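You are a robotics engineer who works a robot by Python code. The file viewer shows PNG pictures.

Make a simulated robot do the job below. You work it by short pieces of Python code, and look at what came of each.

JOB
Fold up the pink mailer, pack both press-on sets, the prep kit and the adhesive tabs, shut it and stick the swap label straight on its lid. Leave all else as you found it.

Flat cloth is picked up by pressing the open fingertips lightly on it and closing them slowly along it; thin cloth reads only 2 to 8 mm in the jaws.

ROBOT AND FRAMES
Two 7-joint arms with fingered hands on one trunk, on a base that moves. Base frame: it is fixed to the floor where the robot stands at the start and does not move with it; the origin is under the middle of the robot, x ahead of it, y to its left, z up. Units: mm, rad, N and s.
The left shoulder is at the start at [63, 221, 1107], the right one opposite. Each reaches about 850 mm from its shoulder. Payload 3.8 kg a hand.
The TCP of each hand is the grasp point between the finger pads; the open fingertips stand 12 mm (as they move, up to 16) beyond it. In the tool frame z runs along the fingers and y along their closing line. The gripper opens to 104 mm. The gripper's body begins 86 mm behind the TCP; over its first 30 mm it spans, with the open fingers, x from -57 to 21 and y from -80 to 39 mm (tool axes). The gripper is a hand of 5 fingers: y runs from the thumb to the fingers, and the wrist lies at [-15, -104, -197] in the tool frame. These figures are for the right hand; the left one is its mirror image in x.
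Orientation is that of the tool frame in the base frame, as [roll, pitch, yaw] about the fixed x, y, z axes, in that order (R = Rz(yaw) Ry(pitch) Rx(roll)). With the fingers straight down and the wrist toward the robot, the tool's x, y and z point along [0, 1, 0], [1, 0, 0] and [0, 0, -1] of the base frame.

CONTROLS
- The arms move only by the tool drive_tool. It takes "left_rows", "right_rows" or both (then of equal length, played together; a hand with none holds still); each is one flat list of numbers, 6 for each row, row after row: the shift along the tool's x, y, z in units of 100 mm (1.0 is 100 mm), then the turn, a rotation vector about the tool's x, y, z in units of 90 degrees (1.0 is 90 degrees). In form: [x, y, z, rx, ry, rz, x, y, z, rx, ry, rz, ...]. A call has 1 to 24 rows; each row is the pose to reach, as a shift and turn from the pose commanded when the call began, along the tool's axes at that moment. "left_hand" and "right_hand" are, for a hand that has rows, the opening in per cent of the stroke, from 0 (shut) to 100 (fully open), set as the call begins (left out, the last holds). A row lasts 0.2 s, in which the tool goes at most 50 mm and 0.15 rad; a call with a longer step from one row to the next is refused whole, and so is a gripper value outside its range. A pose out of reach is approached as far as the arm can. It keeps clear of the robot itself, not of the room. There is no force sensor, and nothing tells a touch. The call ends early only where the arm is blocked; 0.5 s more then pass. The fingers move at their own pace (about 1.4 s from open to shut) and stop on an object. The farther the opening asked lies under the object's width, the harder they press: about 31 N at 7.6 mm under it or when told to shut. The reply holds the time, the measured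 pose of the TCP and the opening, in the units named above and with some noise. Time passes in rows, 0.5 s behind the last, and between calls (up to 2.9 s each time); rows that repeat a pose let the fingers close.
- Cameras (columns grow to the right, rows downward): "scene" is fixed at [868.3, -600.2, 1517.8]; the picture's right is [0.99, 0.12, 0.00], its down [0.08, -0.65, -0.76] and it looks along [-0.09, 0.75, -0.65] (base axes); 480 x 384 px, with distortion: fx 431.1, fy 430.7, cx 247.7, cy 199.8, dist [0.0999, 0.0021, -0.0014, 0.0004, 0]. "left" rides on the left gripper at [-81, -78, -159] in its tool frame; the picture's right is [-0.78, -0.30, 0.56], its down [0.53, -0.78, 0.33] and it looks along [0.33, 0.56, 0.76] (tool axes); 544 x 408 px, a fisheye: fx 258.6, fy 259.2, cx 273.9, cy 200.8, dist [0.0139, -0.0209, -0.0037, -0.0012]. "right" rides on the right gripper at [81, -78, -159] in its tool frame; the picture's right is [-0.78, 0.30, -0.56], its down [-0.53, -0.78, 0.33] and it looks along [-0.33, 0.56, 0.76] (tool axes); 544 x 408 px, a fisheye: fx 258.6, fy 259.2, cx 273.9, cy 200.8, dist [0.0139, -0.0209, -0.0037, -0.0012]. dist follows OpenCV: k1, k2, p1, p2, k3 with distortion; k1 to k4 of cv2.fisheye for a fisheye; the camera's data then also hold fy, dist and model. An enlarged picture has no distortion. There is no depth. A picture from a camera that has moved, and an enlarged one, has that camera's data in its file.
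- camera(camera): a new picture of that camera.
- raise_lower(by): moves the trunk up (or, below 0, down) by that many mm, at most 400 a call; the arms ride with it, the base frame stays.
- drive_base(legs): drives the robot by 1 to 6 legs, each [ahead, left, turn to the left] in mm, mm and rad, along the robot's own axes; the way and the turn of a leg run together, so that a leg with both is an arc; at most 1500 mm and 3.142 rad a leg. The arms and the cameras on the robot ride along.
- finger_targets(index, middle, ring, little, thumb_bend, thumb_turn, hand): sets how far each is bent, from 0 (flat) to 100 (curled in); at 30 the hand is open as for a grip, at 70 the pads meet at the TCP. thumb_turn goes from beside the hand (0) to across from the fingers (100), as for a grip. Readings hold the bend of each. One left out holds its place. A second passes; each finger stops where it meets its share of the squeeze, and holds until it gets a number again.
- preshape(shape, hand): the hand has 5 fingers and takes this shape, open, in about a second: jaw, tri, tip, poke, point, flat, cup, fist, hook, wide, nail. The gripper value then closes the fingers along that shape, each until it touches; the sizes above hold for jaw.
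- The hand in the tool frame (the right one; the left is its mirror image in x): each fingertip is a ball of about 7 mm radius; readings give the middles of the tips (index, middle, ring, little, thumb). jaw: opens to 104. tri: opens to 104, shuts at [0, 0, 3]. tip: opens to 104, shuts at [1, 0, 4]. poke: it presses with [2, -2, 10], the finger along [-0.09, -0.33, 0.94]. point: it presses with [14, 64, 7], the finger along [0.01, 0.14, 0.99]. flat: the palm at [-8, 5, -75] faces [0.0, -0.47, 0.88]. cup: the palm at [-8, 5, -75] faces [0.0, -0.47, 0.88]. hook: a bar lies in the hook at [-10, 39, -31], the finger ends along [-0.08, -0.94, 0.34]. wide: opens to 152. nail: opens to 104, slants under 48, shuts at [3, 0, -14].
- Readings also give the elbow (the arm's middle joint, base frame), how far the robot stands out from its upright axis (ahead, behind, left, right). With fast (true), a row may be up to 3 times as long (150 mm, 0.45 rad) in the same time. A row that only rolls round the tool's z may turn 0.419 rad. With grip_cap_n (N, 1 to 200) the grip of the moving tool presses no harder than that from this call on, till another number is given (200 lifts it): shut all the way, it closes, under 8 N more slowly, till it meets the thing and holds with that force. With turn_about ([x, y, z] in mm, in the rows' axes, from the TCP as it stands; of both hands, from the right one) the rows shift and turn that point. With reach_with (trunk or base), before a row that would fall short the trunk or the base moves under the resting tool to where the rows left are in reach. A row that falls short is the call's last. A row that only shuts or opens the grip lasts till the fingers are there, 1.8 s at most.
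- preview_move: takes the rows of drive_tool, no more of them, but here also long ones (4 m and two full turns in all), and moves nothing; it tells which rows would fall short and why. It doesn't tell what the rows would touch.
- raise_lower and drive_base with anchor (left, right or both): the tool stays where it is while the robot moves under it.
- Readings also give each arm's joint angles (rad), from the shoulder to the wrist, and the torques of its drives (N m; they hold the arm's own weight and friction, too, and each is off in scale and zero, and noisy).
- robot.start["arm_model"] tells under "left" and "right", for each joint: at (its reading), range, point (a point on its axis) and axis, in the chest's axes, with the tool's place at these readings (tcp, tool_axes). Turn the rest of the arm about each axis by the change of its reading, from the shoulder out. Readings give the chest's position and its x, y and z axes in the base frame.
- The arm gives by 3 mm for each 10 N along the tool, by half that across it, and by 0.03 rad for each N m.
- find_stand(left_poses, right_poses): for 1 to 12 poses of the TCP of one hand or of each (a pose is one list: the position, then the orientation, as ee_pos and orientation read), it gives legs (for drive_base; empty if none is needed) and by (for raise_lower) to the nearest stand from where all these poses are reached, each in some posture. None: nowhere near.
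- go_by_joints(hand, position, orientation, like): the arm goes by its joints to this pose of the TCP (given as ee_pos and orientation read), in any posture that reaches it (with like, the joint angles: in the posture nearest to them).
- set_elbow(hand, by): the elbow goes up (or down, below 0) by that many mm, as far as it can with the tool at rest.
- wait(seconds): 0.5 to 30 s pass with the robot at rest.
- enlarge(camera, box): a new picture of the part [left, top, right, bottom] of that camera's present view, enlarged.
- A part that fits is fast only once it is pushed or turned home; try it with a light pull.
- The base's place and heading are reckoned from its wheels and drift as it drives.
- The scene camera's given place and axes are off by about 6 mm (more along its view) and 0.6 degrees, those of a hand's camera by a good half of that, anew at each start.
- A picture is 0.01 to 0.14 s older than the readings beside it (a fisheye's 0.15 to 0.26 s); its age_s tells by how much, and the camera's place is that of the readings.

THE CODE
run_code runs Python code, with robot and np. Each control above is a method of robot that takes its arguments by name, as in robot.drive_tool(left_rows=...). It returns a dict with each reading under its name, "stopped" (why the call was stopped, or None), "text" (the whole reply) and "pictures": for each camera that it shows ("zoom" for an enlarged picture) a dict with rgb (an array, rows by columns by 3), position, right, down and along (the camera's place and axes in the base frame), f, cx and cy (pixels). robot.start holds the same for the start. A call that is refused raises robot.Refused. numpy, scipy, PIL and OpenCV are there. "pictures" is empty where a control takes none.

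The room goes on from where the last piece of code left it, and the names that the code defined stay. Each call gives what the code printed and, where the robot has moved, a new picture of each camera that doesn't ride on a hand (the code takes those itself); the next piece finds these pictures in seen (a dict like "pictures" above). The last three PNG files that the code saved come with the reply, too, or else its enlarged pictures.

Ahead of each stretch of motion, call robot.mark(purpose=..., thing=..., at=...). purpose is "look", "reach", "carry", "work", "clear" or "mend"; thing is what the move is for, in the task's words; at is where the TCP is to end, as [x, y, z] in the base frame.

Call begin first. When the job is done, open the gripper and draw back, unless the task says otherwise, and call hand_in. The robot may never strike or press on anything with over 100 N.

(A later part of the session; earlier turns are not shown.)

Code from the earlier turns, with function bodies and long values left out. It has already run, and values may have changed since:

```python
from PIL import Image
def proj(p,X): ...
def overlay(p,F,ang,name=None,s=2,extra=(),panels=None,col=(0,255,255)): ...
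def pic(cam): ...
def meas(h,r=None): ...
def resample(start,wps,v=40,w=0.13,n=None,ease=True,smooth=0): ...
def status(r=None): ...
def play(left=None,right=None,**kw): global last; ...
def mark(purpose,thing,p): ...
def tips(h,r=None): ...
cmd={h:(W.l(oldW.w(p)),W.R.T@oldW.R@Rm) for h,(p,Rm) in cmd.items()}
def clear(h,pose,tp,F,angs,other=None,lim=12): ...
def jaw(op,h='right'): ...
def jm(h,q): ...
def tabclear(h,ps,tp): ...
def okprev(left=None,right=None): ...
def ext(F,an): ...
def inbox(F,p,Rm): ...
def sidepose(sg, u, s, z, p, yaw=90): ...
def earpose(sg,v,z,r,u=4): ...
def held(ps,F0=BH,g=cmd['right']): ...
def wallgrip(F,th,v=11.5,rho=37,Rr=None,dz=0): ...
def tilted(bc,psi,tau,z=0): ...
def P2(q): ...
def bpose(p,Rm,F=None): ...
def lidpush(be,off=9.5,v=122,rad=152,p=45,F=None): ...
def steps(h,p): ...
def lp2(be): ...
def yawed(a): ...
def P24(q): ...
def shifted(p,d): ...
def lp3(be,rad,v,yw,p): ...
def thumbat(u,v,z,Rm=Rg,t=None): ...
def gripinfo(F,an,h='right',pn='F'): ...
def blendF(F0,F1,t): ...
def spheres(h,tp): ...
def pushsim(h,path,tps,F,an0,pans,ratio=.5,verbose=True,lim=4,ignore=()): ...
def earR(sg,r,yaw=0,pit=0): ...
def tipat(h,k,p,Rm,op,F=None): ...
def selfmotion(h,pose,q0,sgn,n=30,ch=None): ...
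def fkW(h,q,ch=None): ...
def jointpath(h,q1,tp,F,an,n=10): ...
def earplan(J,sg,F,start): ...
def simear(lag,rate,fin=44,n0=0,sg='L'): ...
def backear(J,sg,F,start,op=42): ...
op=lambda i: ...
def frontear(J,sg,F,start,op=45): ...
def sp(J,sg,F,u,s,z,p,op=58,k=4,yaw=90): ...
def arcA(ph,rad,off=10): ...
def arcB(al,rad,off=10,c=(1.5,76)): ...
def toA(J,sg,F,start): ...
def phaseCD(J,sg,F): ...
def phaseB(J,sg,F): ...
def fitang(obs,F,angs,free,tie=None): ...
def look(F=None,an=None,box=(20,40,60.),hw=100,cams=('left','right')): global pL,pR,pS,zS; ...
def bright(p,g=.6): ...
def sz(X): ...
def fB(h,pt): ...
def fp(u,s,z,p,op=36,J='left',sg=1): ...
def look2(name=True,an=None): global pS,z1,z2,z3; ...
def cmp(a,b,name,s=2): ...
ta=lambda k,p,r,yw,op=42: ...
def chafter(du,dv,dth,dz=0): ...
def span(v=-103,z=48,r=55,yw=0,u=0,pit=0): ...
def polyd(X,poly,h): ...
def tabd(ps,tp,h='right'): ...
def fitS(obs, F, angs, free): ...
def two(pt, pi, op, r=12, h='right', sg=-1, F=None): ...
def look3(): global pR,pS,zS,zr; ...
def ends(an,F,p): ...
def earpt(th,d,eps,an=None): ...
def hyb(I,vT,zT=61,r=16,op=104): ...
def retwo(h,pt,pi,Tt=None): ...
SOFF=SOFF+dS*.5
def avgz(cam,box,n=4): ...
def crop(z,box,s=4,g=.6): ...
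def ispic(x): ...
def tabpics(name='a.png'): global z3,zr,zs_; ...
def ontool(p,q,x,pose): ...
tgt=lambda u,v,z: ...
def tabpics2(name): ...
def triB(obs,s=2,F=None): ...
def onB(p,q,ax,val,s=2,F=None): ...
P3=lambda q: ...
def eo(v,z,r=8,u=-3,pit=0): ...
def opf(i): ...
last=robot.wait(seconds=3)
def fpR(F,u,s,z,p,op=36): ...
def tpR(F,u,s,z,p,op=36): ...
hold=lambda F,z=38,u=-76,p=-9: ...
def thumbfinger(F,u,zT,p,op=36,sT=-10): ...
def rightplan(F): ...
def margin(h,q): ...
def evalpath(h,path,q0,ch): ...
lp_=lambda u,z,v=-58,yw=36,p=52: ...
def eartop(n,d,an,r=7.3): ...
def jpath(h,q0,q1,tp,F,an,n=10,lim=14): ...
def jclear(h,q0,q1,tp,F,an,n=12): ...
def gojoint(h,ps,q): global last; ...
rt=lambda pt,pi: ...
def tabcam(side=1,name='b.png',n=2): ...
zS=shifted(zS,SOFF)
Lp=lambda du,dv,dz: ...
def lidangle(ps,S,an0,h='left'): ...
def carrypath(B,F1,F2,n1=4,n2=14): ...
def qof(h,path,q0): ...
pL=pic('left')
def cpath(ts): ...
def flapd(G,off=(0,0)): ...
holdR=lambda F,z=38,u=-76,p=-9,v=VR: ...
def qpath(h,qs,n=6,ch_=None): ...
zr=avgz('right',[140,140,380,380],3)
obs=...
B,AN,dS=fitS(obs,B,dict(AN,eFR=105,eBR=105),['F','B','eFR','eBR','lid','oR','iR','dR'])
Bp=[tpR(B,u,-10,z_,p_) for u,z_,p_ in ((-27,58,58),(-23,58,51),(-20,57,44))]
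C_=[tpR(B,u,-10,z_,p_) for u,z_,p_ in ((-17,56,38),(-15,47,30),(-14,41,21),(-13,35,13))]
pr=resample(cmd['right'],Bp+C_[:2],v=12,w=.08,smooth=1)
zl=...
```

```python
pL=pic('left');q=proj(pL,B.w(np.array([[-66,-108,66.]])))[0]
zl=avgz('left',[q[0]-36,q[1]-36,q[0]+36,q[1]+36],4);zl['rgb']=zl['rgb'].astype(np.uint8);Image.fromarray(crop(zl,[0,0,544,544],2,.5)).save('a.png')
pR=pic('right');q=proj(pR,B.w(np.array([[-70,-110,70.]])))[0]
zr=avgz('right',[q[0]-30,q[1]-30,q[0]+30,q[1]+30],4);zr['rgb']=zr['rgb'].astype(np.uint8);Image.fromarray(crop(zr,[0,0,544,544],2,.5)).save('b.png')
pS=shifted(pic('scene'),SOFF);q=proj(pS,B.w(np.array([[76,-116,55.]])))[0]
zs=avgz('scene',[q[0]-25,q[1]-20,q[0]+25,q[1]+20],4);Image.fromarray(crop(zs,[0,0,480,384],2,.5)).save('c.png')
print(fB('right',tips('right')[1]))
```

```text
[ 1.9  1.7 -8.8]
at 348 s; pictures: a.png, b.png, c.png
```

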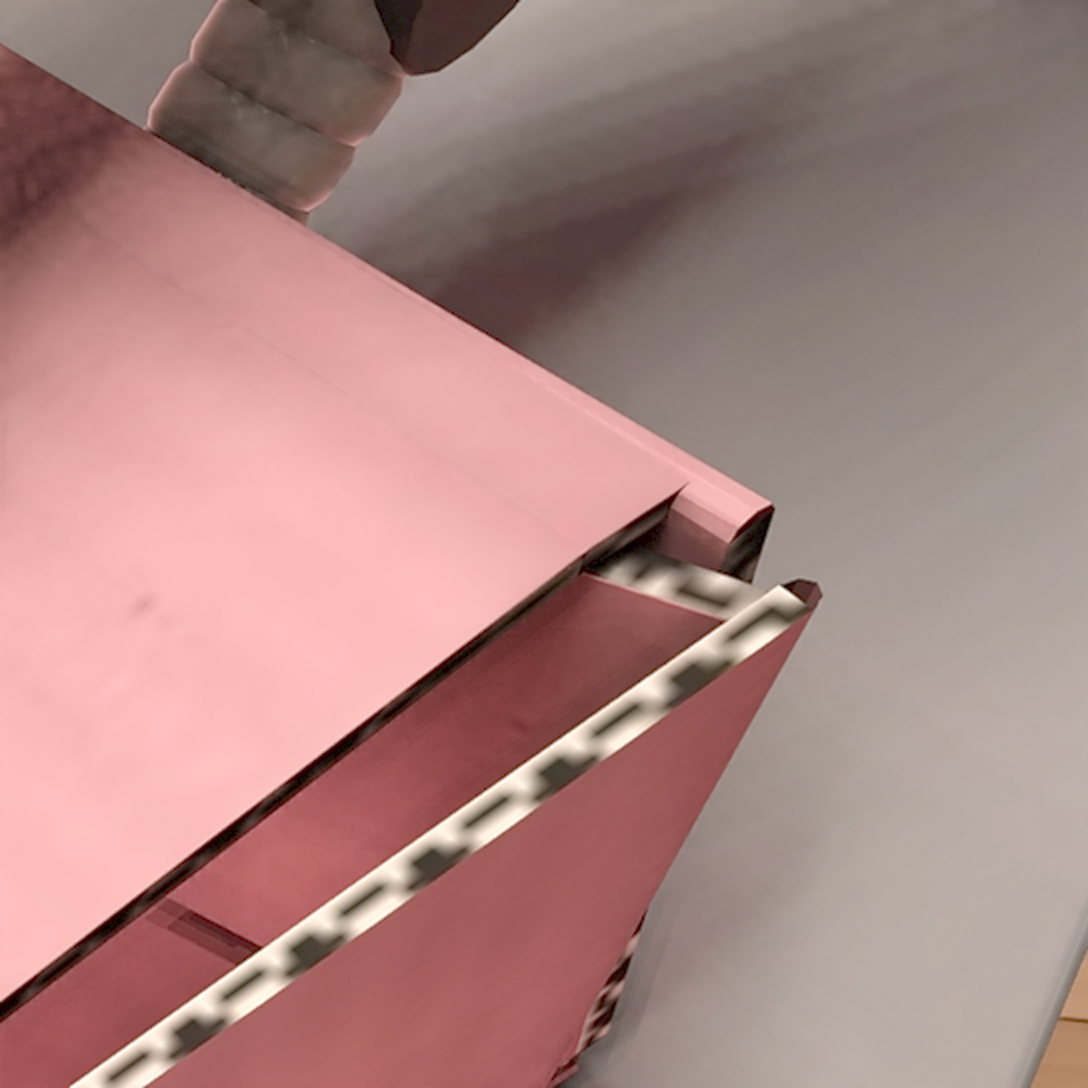

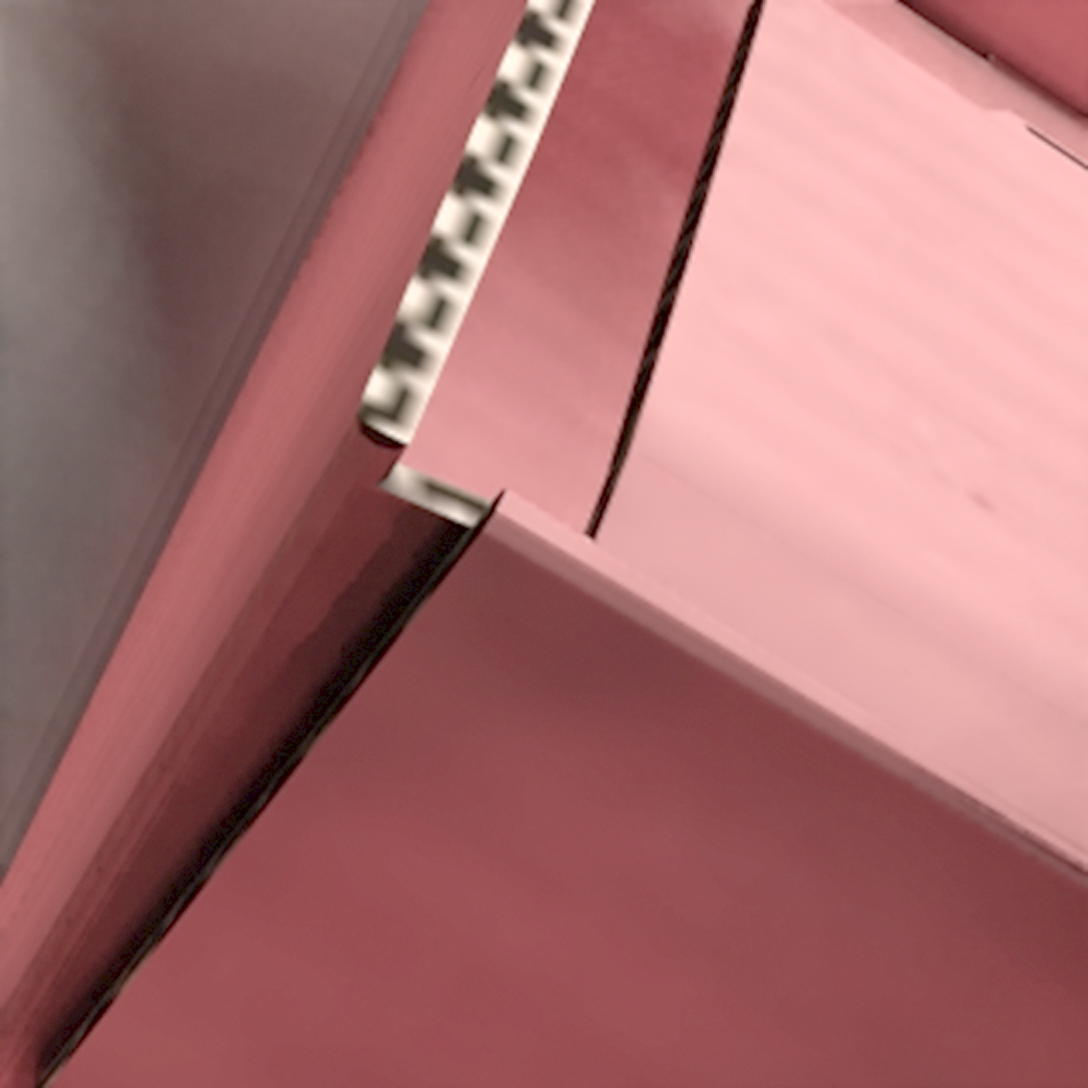

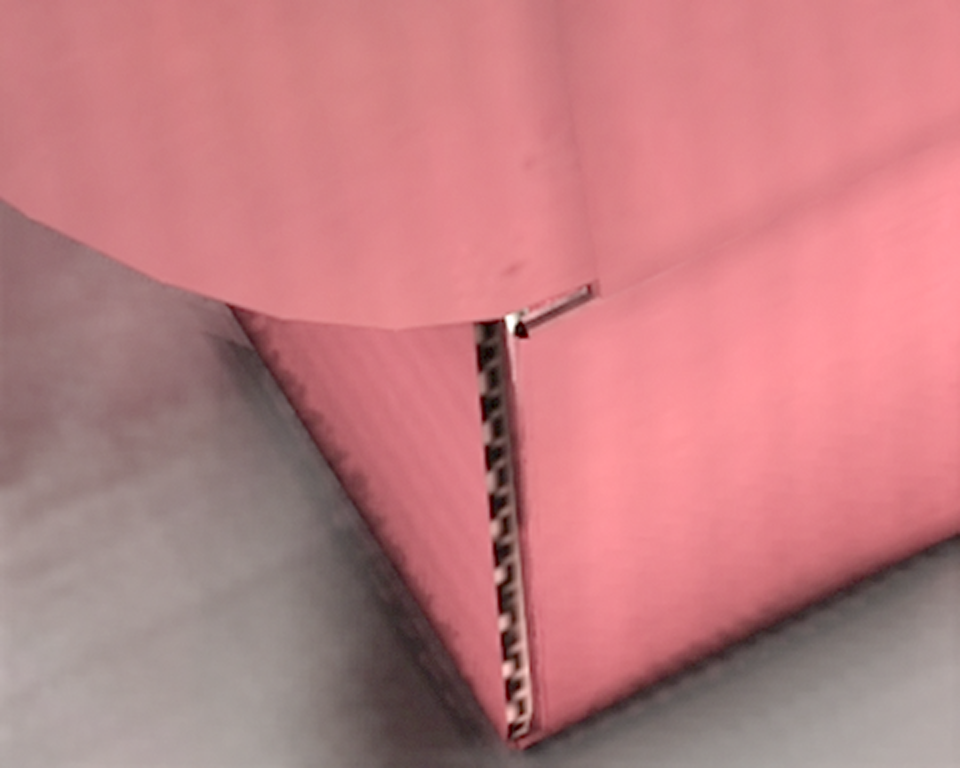

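```python
pr=[tpR(B,-14.5,-10.5,44,26),tpR(B,-14,-11,41,22),tpR(B,-14,-11,40,20)]
for ps in pr: print(B.l(jaw(36)@ps[1].T+ps[0])[[1,4]].round().tolist())
if okprev(right=pr):
    mark('work','pink mailer: roll the right inner flap down',pr[-1][0])
    play(right=pr);status()
    print(B.l(tips('left'))[[0,1,4]].round(1),fB('left',meas('left')[0]));print(B.l(tips('right')).round(1),fB('right',tips('right')[1]))
    pL=pic('left');q=proj(pL,B.w(np.array([[-50,-100,56.]])))[0]
    zl=avgz('left',[q[0]-60,q[1]-60,q[0]+60,q[1]+60],3);zl['rgb']=zl['rgb'].astype(np.uint8);Image.fromarray(crop(zl,[0,0,544,544],2,.6)).save('a.png')
    pR=pic('right');q=proj(pR,B.w(np.array([[-60,-110,66.]])))[0]
    zr=avgz('right',[q[0]-45,q[1]-45,q[0]+45,q[1]+45],3);zr['rgb']=zr['rgb'].astype(np.uint8);Image.fromarray(crop(zr,[0,0,544,544],2,.6)).save('b.png')
```

```text
[[-4.0, -82.0, 66.0], [-14.0, -129.0, 44.0]]
[[-4.0, -81.0, 60.0], [-14.0, -130.0, 41.0]]
[[-4.0, -81.0, 57.0], [-14.0, -130.0, 40.0]]
left pos [-26.2 110.   37.9] err [ 0.4 -1.1  4.9] roterr [-0.7 -1.5 -0.1] open 0.0 q [ 0.42  0.31 -0.66  1.76 -2.54  1.34  2.88]
right pos [-62.7 -42.7  53.5] err [-0.2  0.2  1.4] roterr [-0.  -0.4  0.3] open 35.4 q [ 0.48  1.25 -1.25  2.27 -0.2  -0.46  1.19]
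t 349.4 stopped None
[[-74.5  30.5  31.9]
 [-74.3  48.5  33.8]
 [-86.8  37.5  35.3]] [ 0.9 -1.8 -5.4]
[[ -21.2  -80.9   59.1]
 [  -3.7  -81.8   58.2]
 [  11.7  -81.    62.5]
 [  27.2  -85.1   74.8]
 [ -14.7 -129.8   41.7]] [ 0.6 -0.6 -2.2]
at 350 s; pictures: scene, a.png, b.png
```

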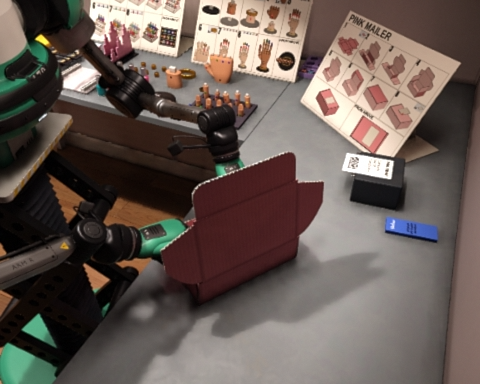

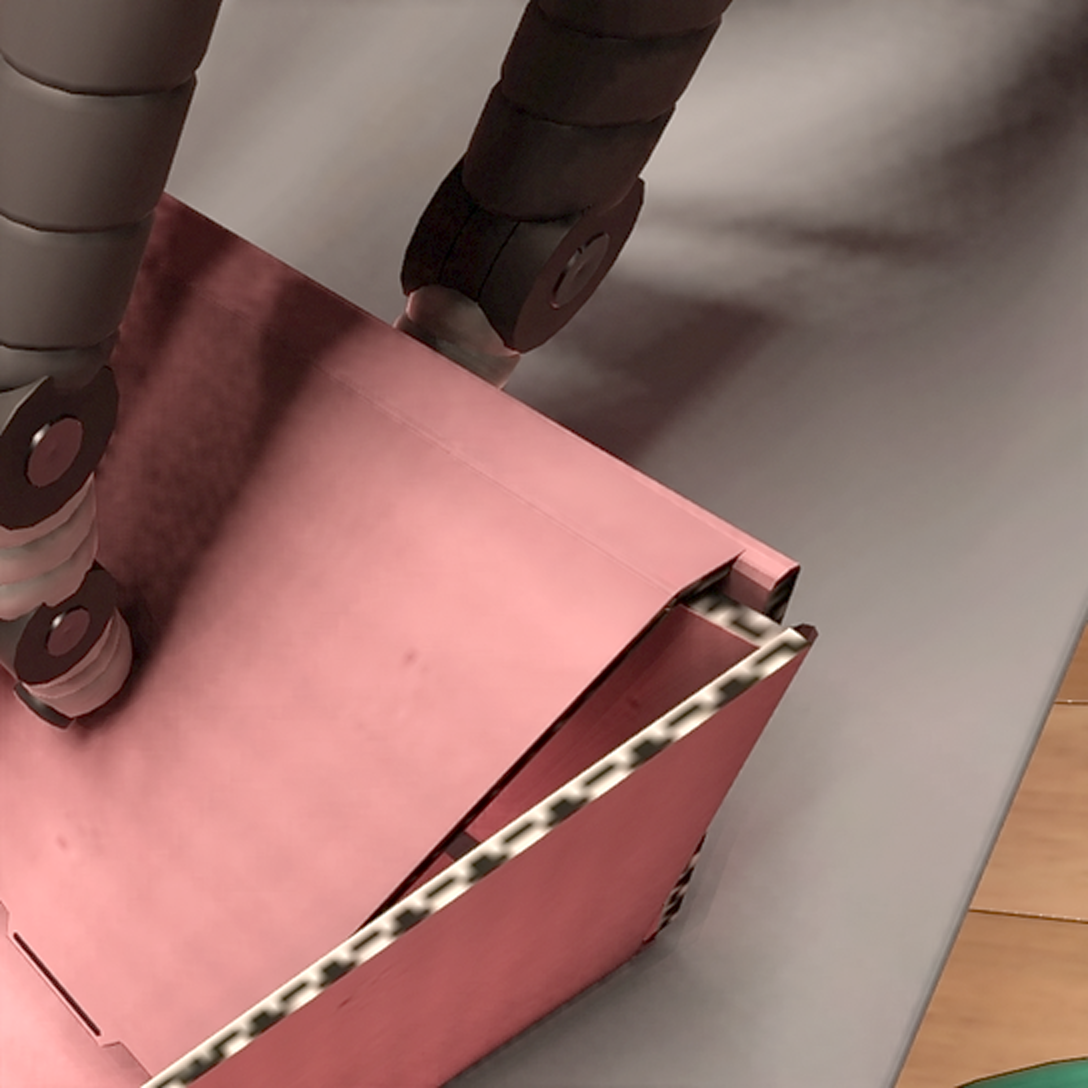

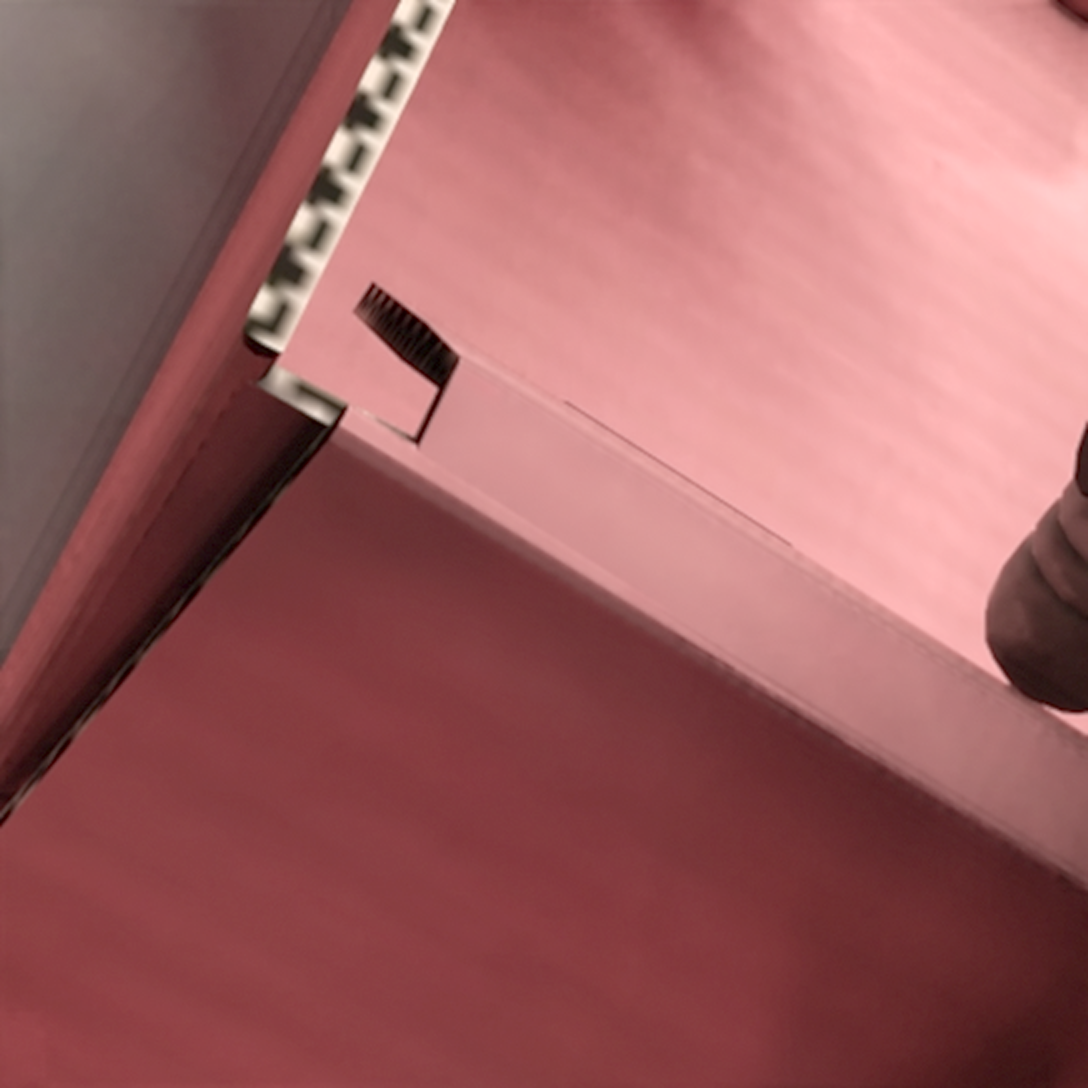

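```python
a0=tpR(B,-13.5,-10.5,35,14);a=sp('right',-1,B,-14,-10,32,9,20);b=sp('right',-1,B,-14,-9.6,31,8,10)
p1=resample(cmd['right'],[a0],n=2,ease=False);p2=resample(a0,[a],n=2,ease=False)+[a];p3=resample(a,[b],n=2,ease=False)+[b]*3
if okprev(right=p1+p2+[b]):
    mark('work','pink mailer: lock the right inner flap',b[0])
    play(right=p1+p2,right_hand=20/1.04,grip_cap_n=14)
    print(B.l(tips('right'))[[0,1,4]].round(1),fB('right',tips('right')[1]),last['right_opening'])
    play(right=p3,right_hand=0,grip_cap_n=14)
    print(B.l(tips('right'))[[0,1,4]].round(1),fB('right',tips('right')[1]),last['right_opening'],fB('left',meas('left')[0]))
    pL=pic('left');q=proj(pL,B.w(np.array([[-10,-110,36.]])))[0]
    zl=avgz('left',[q[0]-80,q[1]-75,q[0]+80,q[1]+85],3);zl['rgb']=zl['rgb'].astype(np.uint8);Image.fromarray(crop(zl,[0,0,544,544],2,.6)).save('a.png')
    pR=pic('right');q=proj(pR,B.w(np.array([[-60,-110,66.]])))[0]
    zr=avgz('right',[q[0]-45,q[1]-45,q[0]+45,q[1]+45],3);zr['rgb']=zr['rgb'].astype(np.uint8);Image.fromarray(crop(zr,[0,0,544,544],2,.6)).save('b.png')
```

```text
[[ -20.6  -98.    38.4]
 [  -3.3  -96.7   38.9]
 [ -14.  -127.5   34.5]] [ 0.8  7.  -7.7] 22.2
[[ -20.   -99.1   36.2]
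 [  -3.   -97.2   36.9]
 [ -13.5 -127.    34.7]] [ 0.7  1.5 -9.5] 18.3 [ 1.3  0.3 -5. ]
Traceback (most recent call last):
  File "code310", line 10, in <module>
    zl=avgz('left',[q[0]-80,q[1]-75,q[0]+80,q[1]+85],3);zl['rgb']=zl['rgb'].astype(np.uint8);Image.fromarray(crop(zl,[0,0,544,544],2,.6)).save('a.png')
  File "code200", line 2, in avgz
    zs=[zm(cam,box) for _ in range(n)];z=dict(zs[0]);z['rgb']=np.mean([x['rgb'] for x in zs],0);return z
        ~~^^^^^^^^^
  File "code16", line 8, in zm
    def zm(cam,box): return fixcam(robot.enlarge(camera=cam,box=[int(b) for b in box])['pictures']['zoom'],cam)
                                   ~~~~~~~~~~~~~^^^^^^^^^^^^^^^^^^^^^^^^^^^^^^^^^^^^^^
Refused: -1 is not a number from 0 to 408
at 353 s; pictures: scene
```

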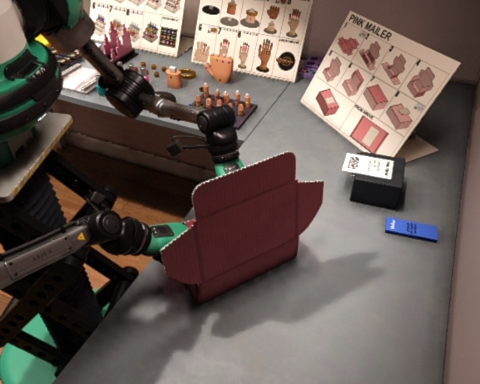

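```python
def zat(cam,pt,hw,name=None,n=3,g=.6,F=None,s=2):
    p=pic(cam)
    if cam=='scene': p=shifted(p,SOFF)
    H,Wd=p['rgb'].shape[:2];q=proj(p,(F or B).w(np.array([pt],float)))[0];hh=hw*(.8 if cam=='scene' else 1)
    q=[np.clip(q[0],hw,Wd-hw),np.clip(q[1],hh,H-hh)]
    z=avgz(cam,[q[0]-hw,q[1]-hh,q[0]+hw,q[1]+hh],n);z['rgb']=z['rgb'].astype(np.uint8)
    if cam=='scene': z=shifted(z,SOFF)
    if name: Image.fromarray(crop(z,[0,0,z['rgb'].shape[1],z['rgb'].shape[0]],s,g)).save(name)
    return z
zl=zat('left',[-10,-110,30],70,'a.png');zr=zat('right',[-60,-110,66],45,'b.png')
status()
```

```text
left pos [-25.7 109.3  37. ] err [ 0.9 -1.8  4. ] roterr [-0.9 -1.4 -0.2] open 0.0 q [ 0.42  0.31 -0.66  1.76 -2.54  1.35  2.88]
right pos [-67.2 -49.3  38.5] err [0.9 1.3 2.6] roterr [ 0.2 -0.3  0.1] open 18.3 q [ 0.69  1.21 -1.38  2.26  0.25 -0.62  0.87]
t 352.5 stopped None
at 353 s; pictures: a.png, b.png
```

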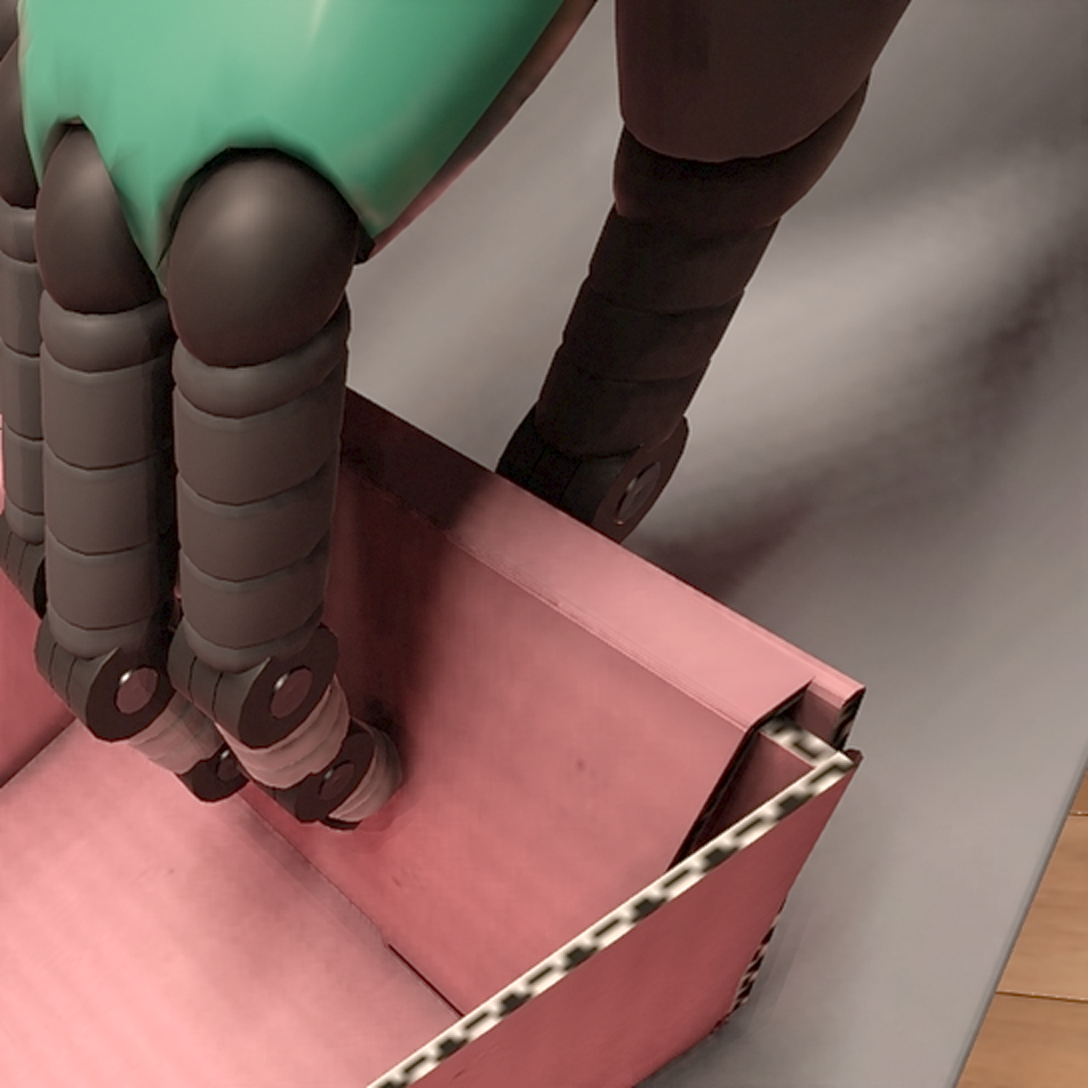

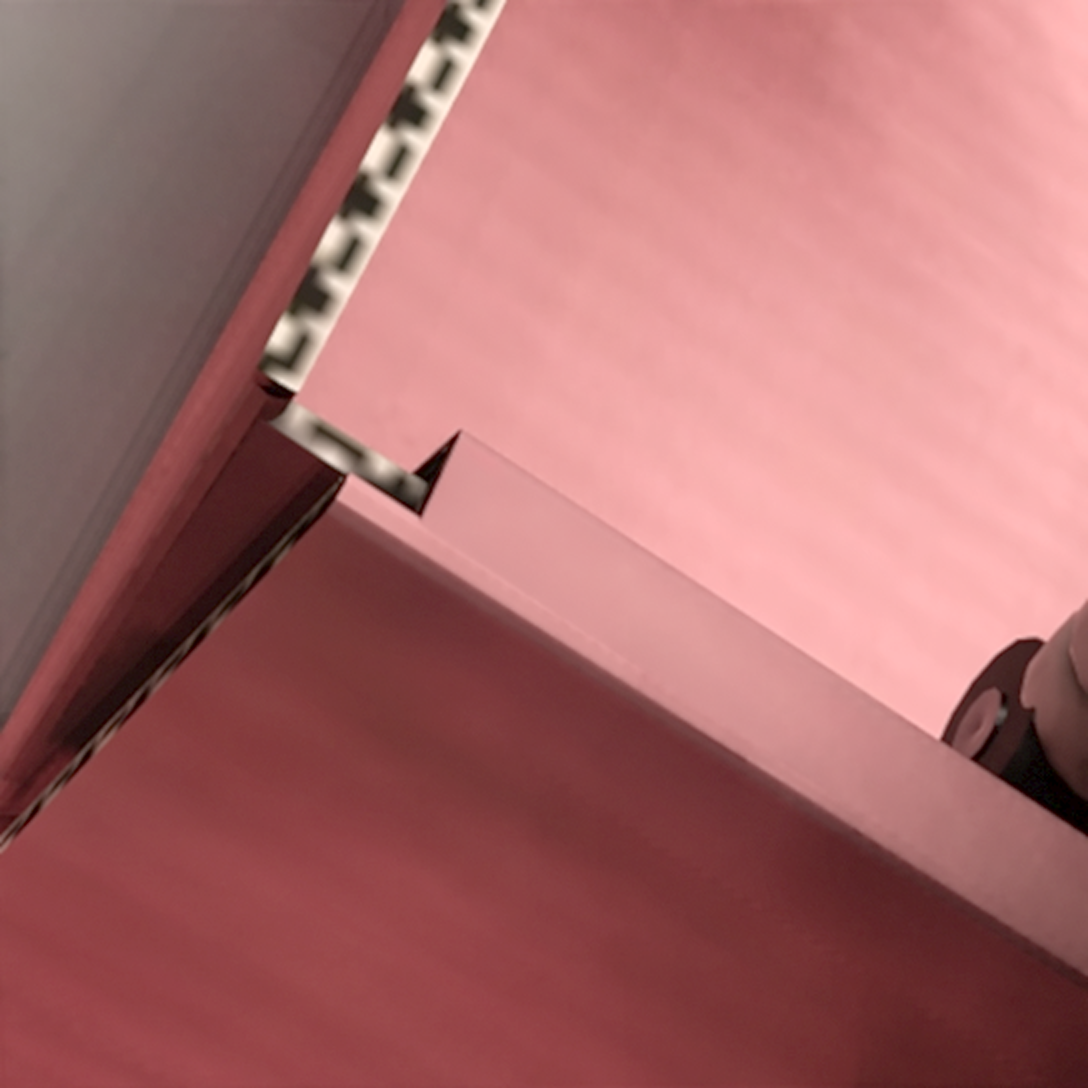

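```python
c1=sp('right',-1,B,-14,-9.6,35,8,10);c2=sp('right',-1,B,-14,-9.6,38,8,10)
mark('work','pink mailer: lock the right inner flap',c2[0])
play(right=[c1,c2,c2,c2])
print(B.l(tips('right'))[[0,1,4]].round(1),fB('right',tips('right')[1]),last['right_opening'],fB('left',meas('left')[0]))
zl=zat('left',[-10,-110,30],70,'a.png');zr=zat('right',[-60,-110,66],45,'b.png')
```

```text
[[ -20.  -101.    38.8]
 [  -3.8 -102.1   40.7]
 [ -13.5 -128.6   37.6]] [1.7 2.4 0.7] 16.6 [ 3.   0.8 -5.7]
at 354 s; pictures: scene, a.png, b.png
```

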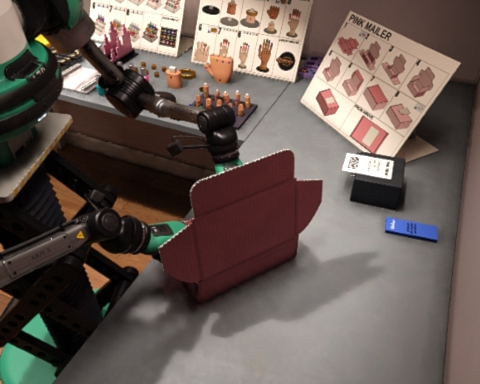

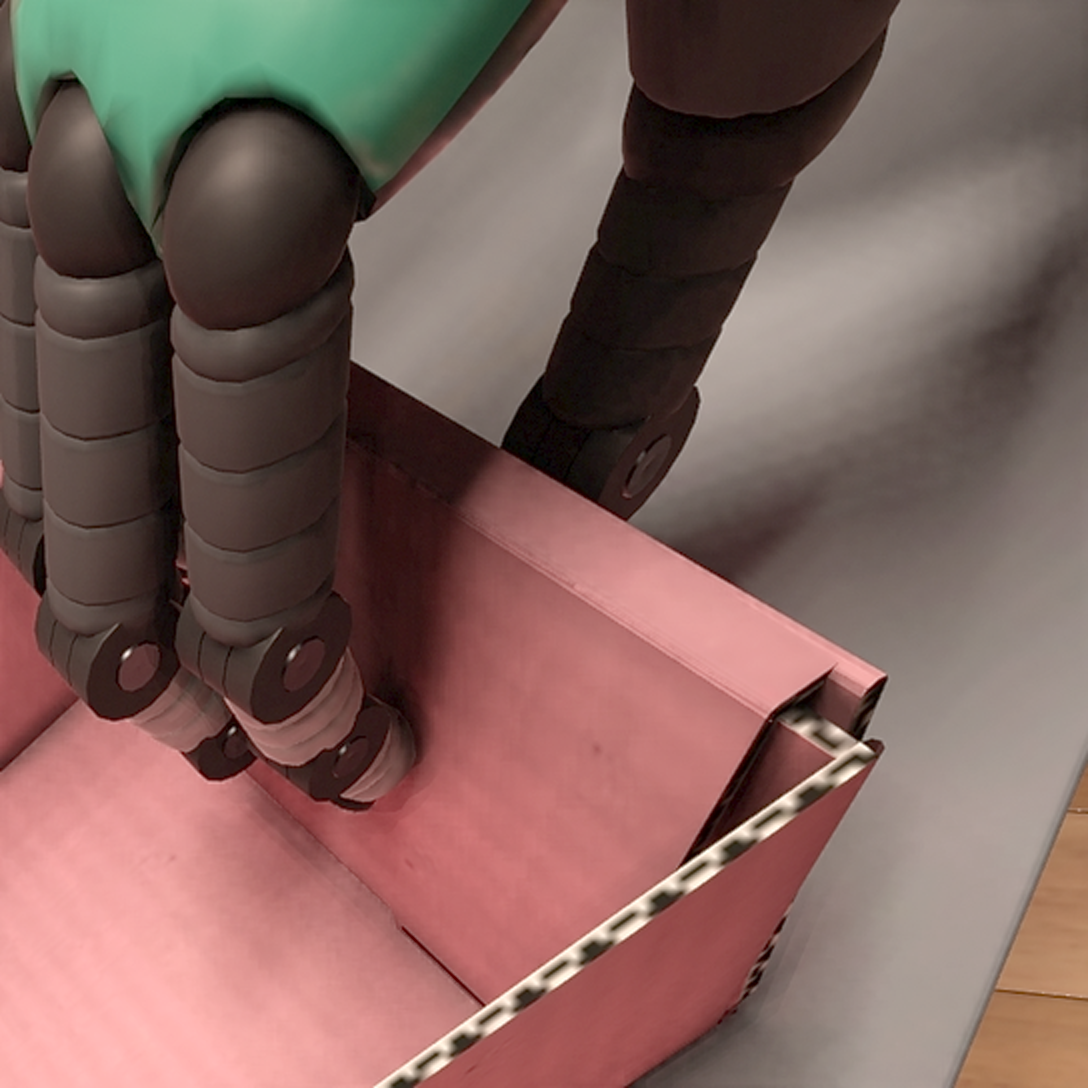

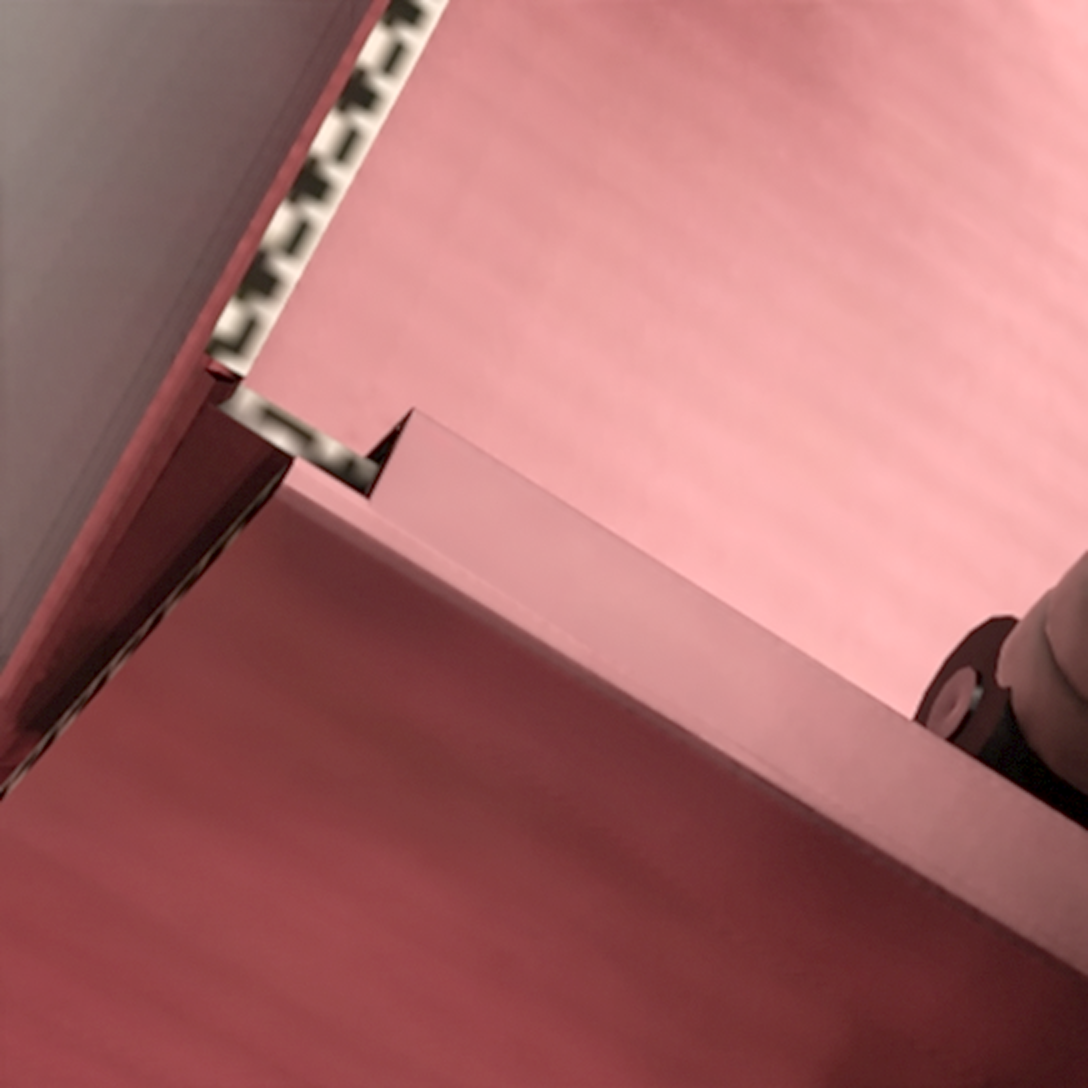

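```python
c3=sp('right',-1,B,-14,-9.6,39,8,10)
play(right=[c3]*4,right_hand=0,grip_cap_n=26)
print(B.l(tips('right'))[[0,1,4]].round(1),fB('right',tips('right')[1]),last['right_opening'],fB('left',meas('left')[0]))
zl=zat('left',[-10,-110,30],70,'a.png');zr=zat('right',[-60,-110,66],45,'b.png')
```

```text
[[ -18.5 -108.7   42.5]
 [  -1.8 -106.2   43.9]
 [ -12.8 -125.8   40.8]] [ 0.3  6.9 -1. ] 9.4 [ 3.3 -1.1 -6.7]
at 355 s; pictures: scene, a.png, b.png
```

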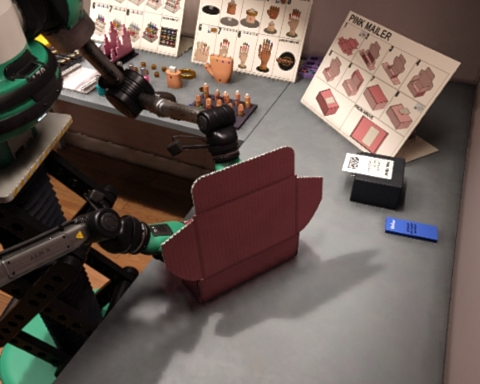

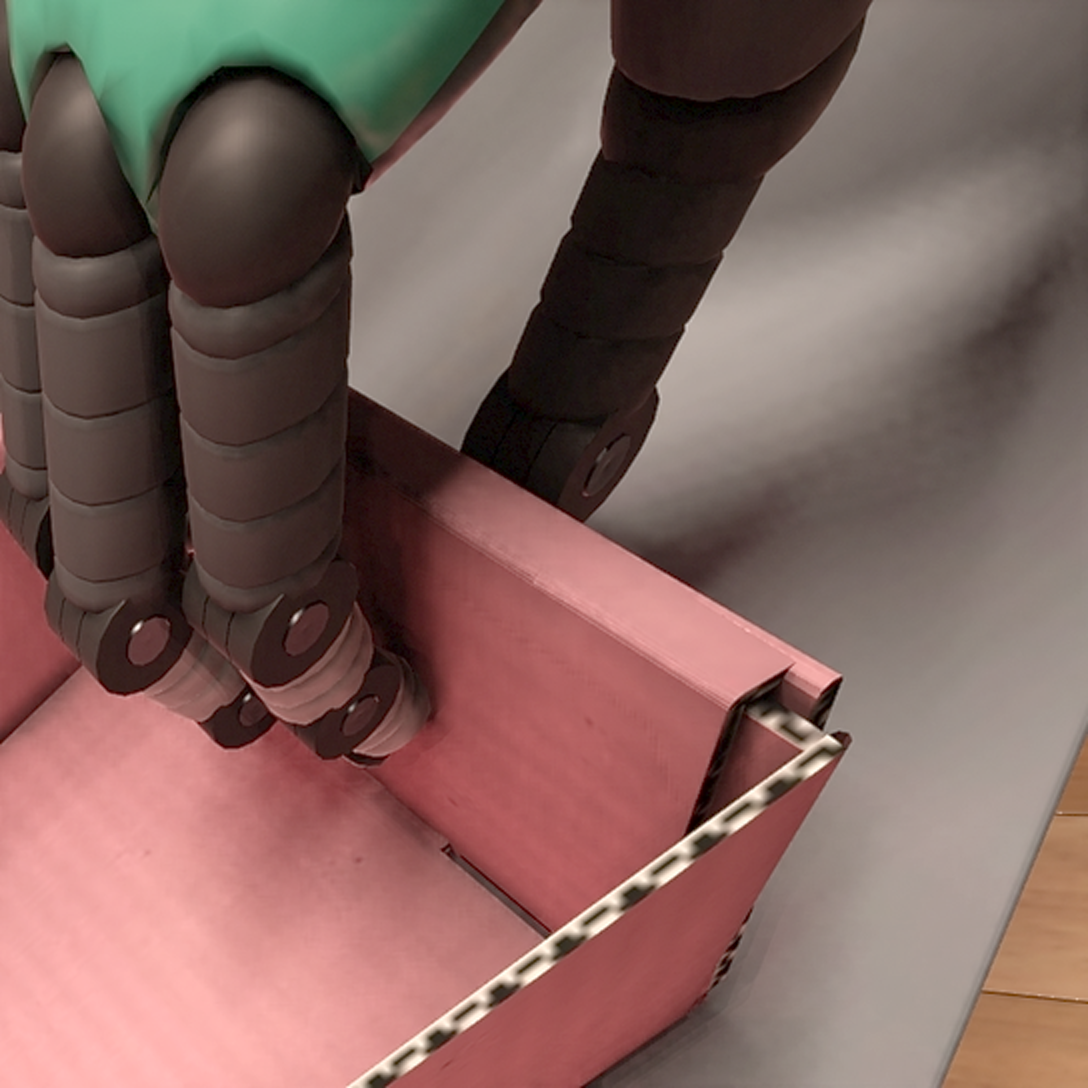

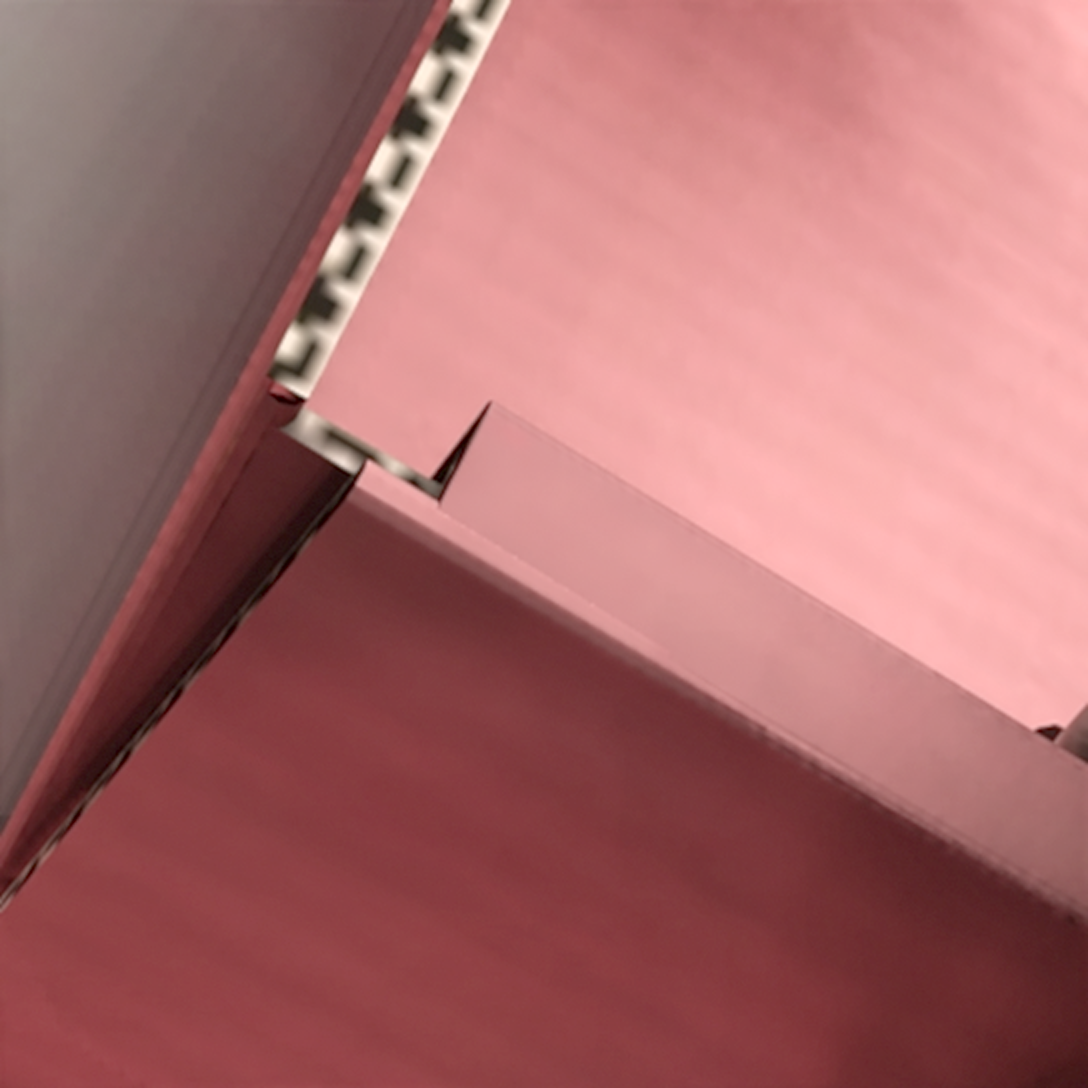

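```python
pr=[sp('right',-1,B,-14,-10.5,z_,8,10) for z_ in (36,33,30,28,28)]
mark('work','pink mailer: seat the right tabs',pr[-1][0])
play(right=pr)
print(B.l(tips('right'))[[0,1,4]].round(1),fB('right',tips('right')[1]),last['right_opening'],fB('left',meas('left')[0]))
zl=zat('left',[-45,-110,36],42,'a.png');zr=zat('right',[-60,-110,66],45,'b.png')
```

```text
[[ -18.9 -107.9   37.6]
 [  -2.7 -106.9   38.5]
 [ -14.4 -126.8   36. ]] [ -1.1   9.3 -13.2] 9.4 [ 0.5 -1.9 -3.9]
at 356 s; pictures: scene, a.png, b.png
```

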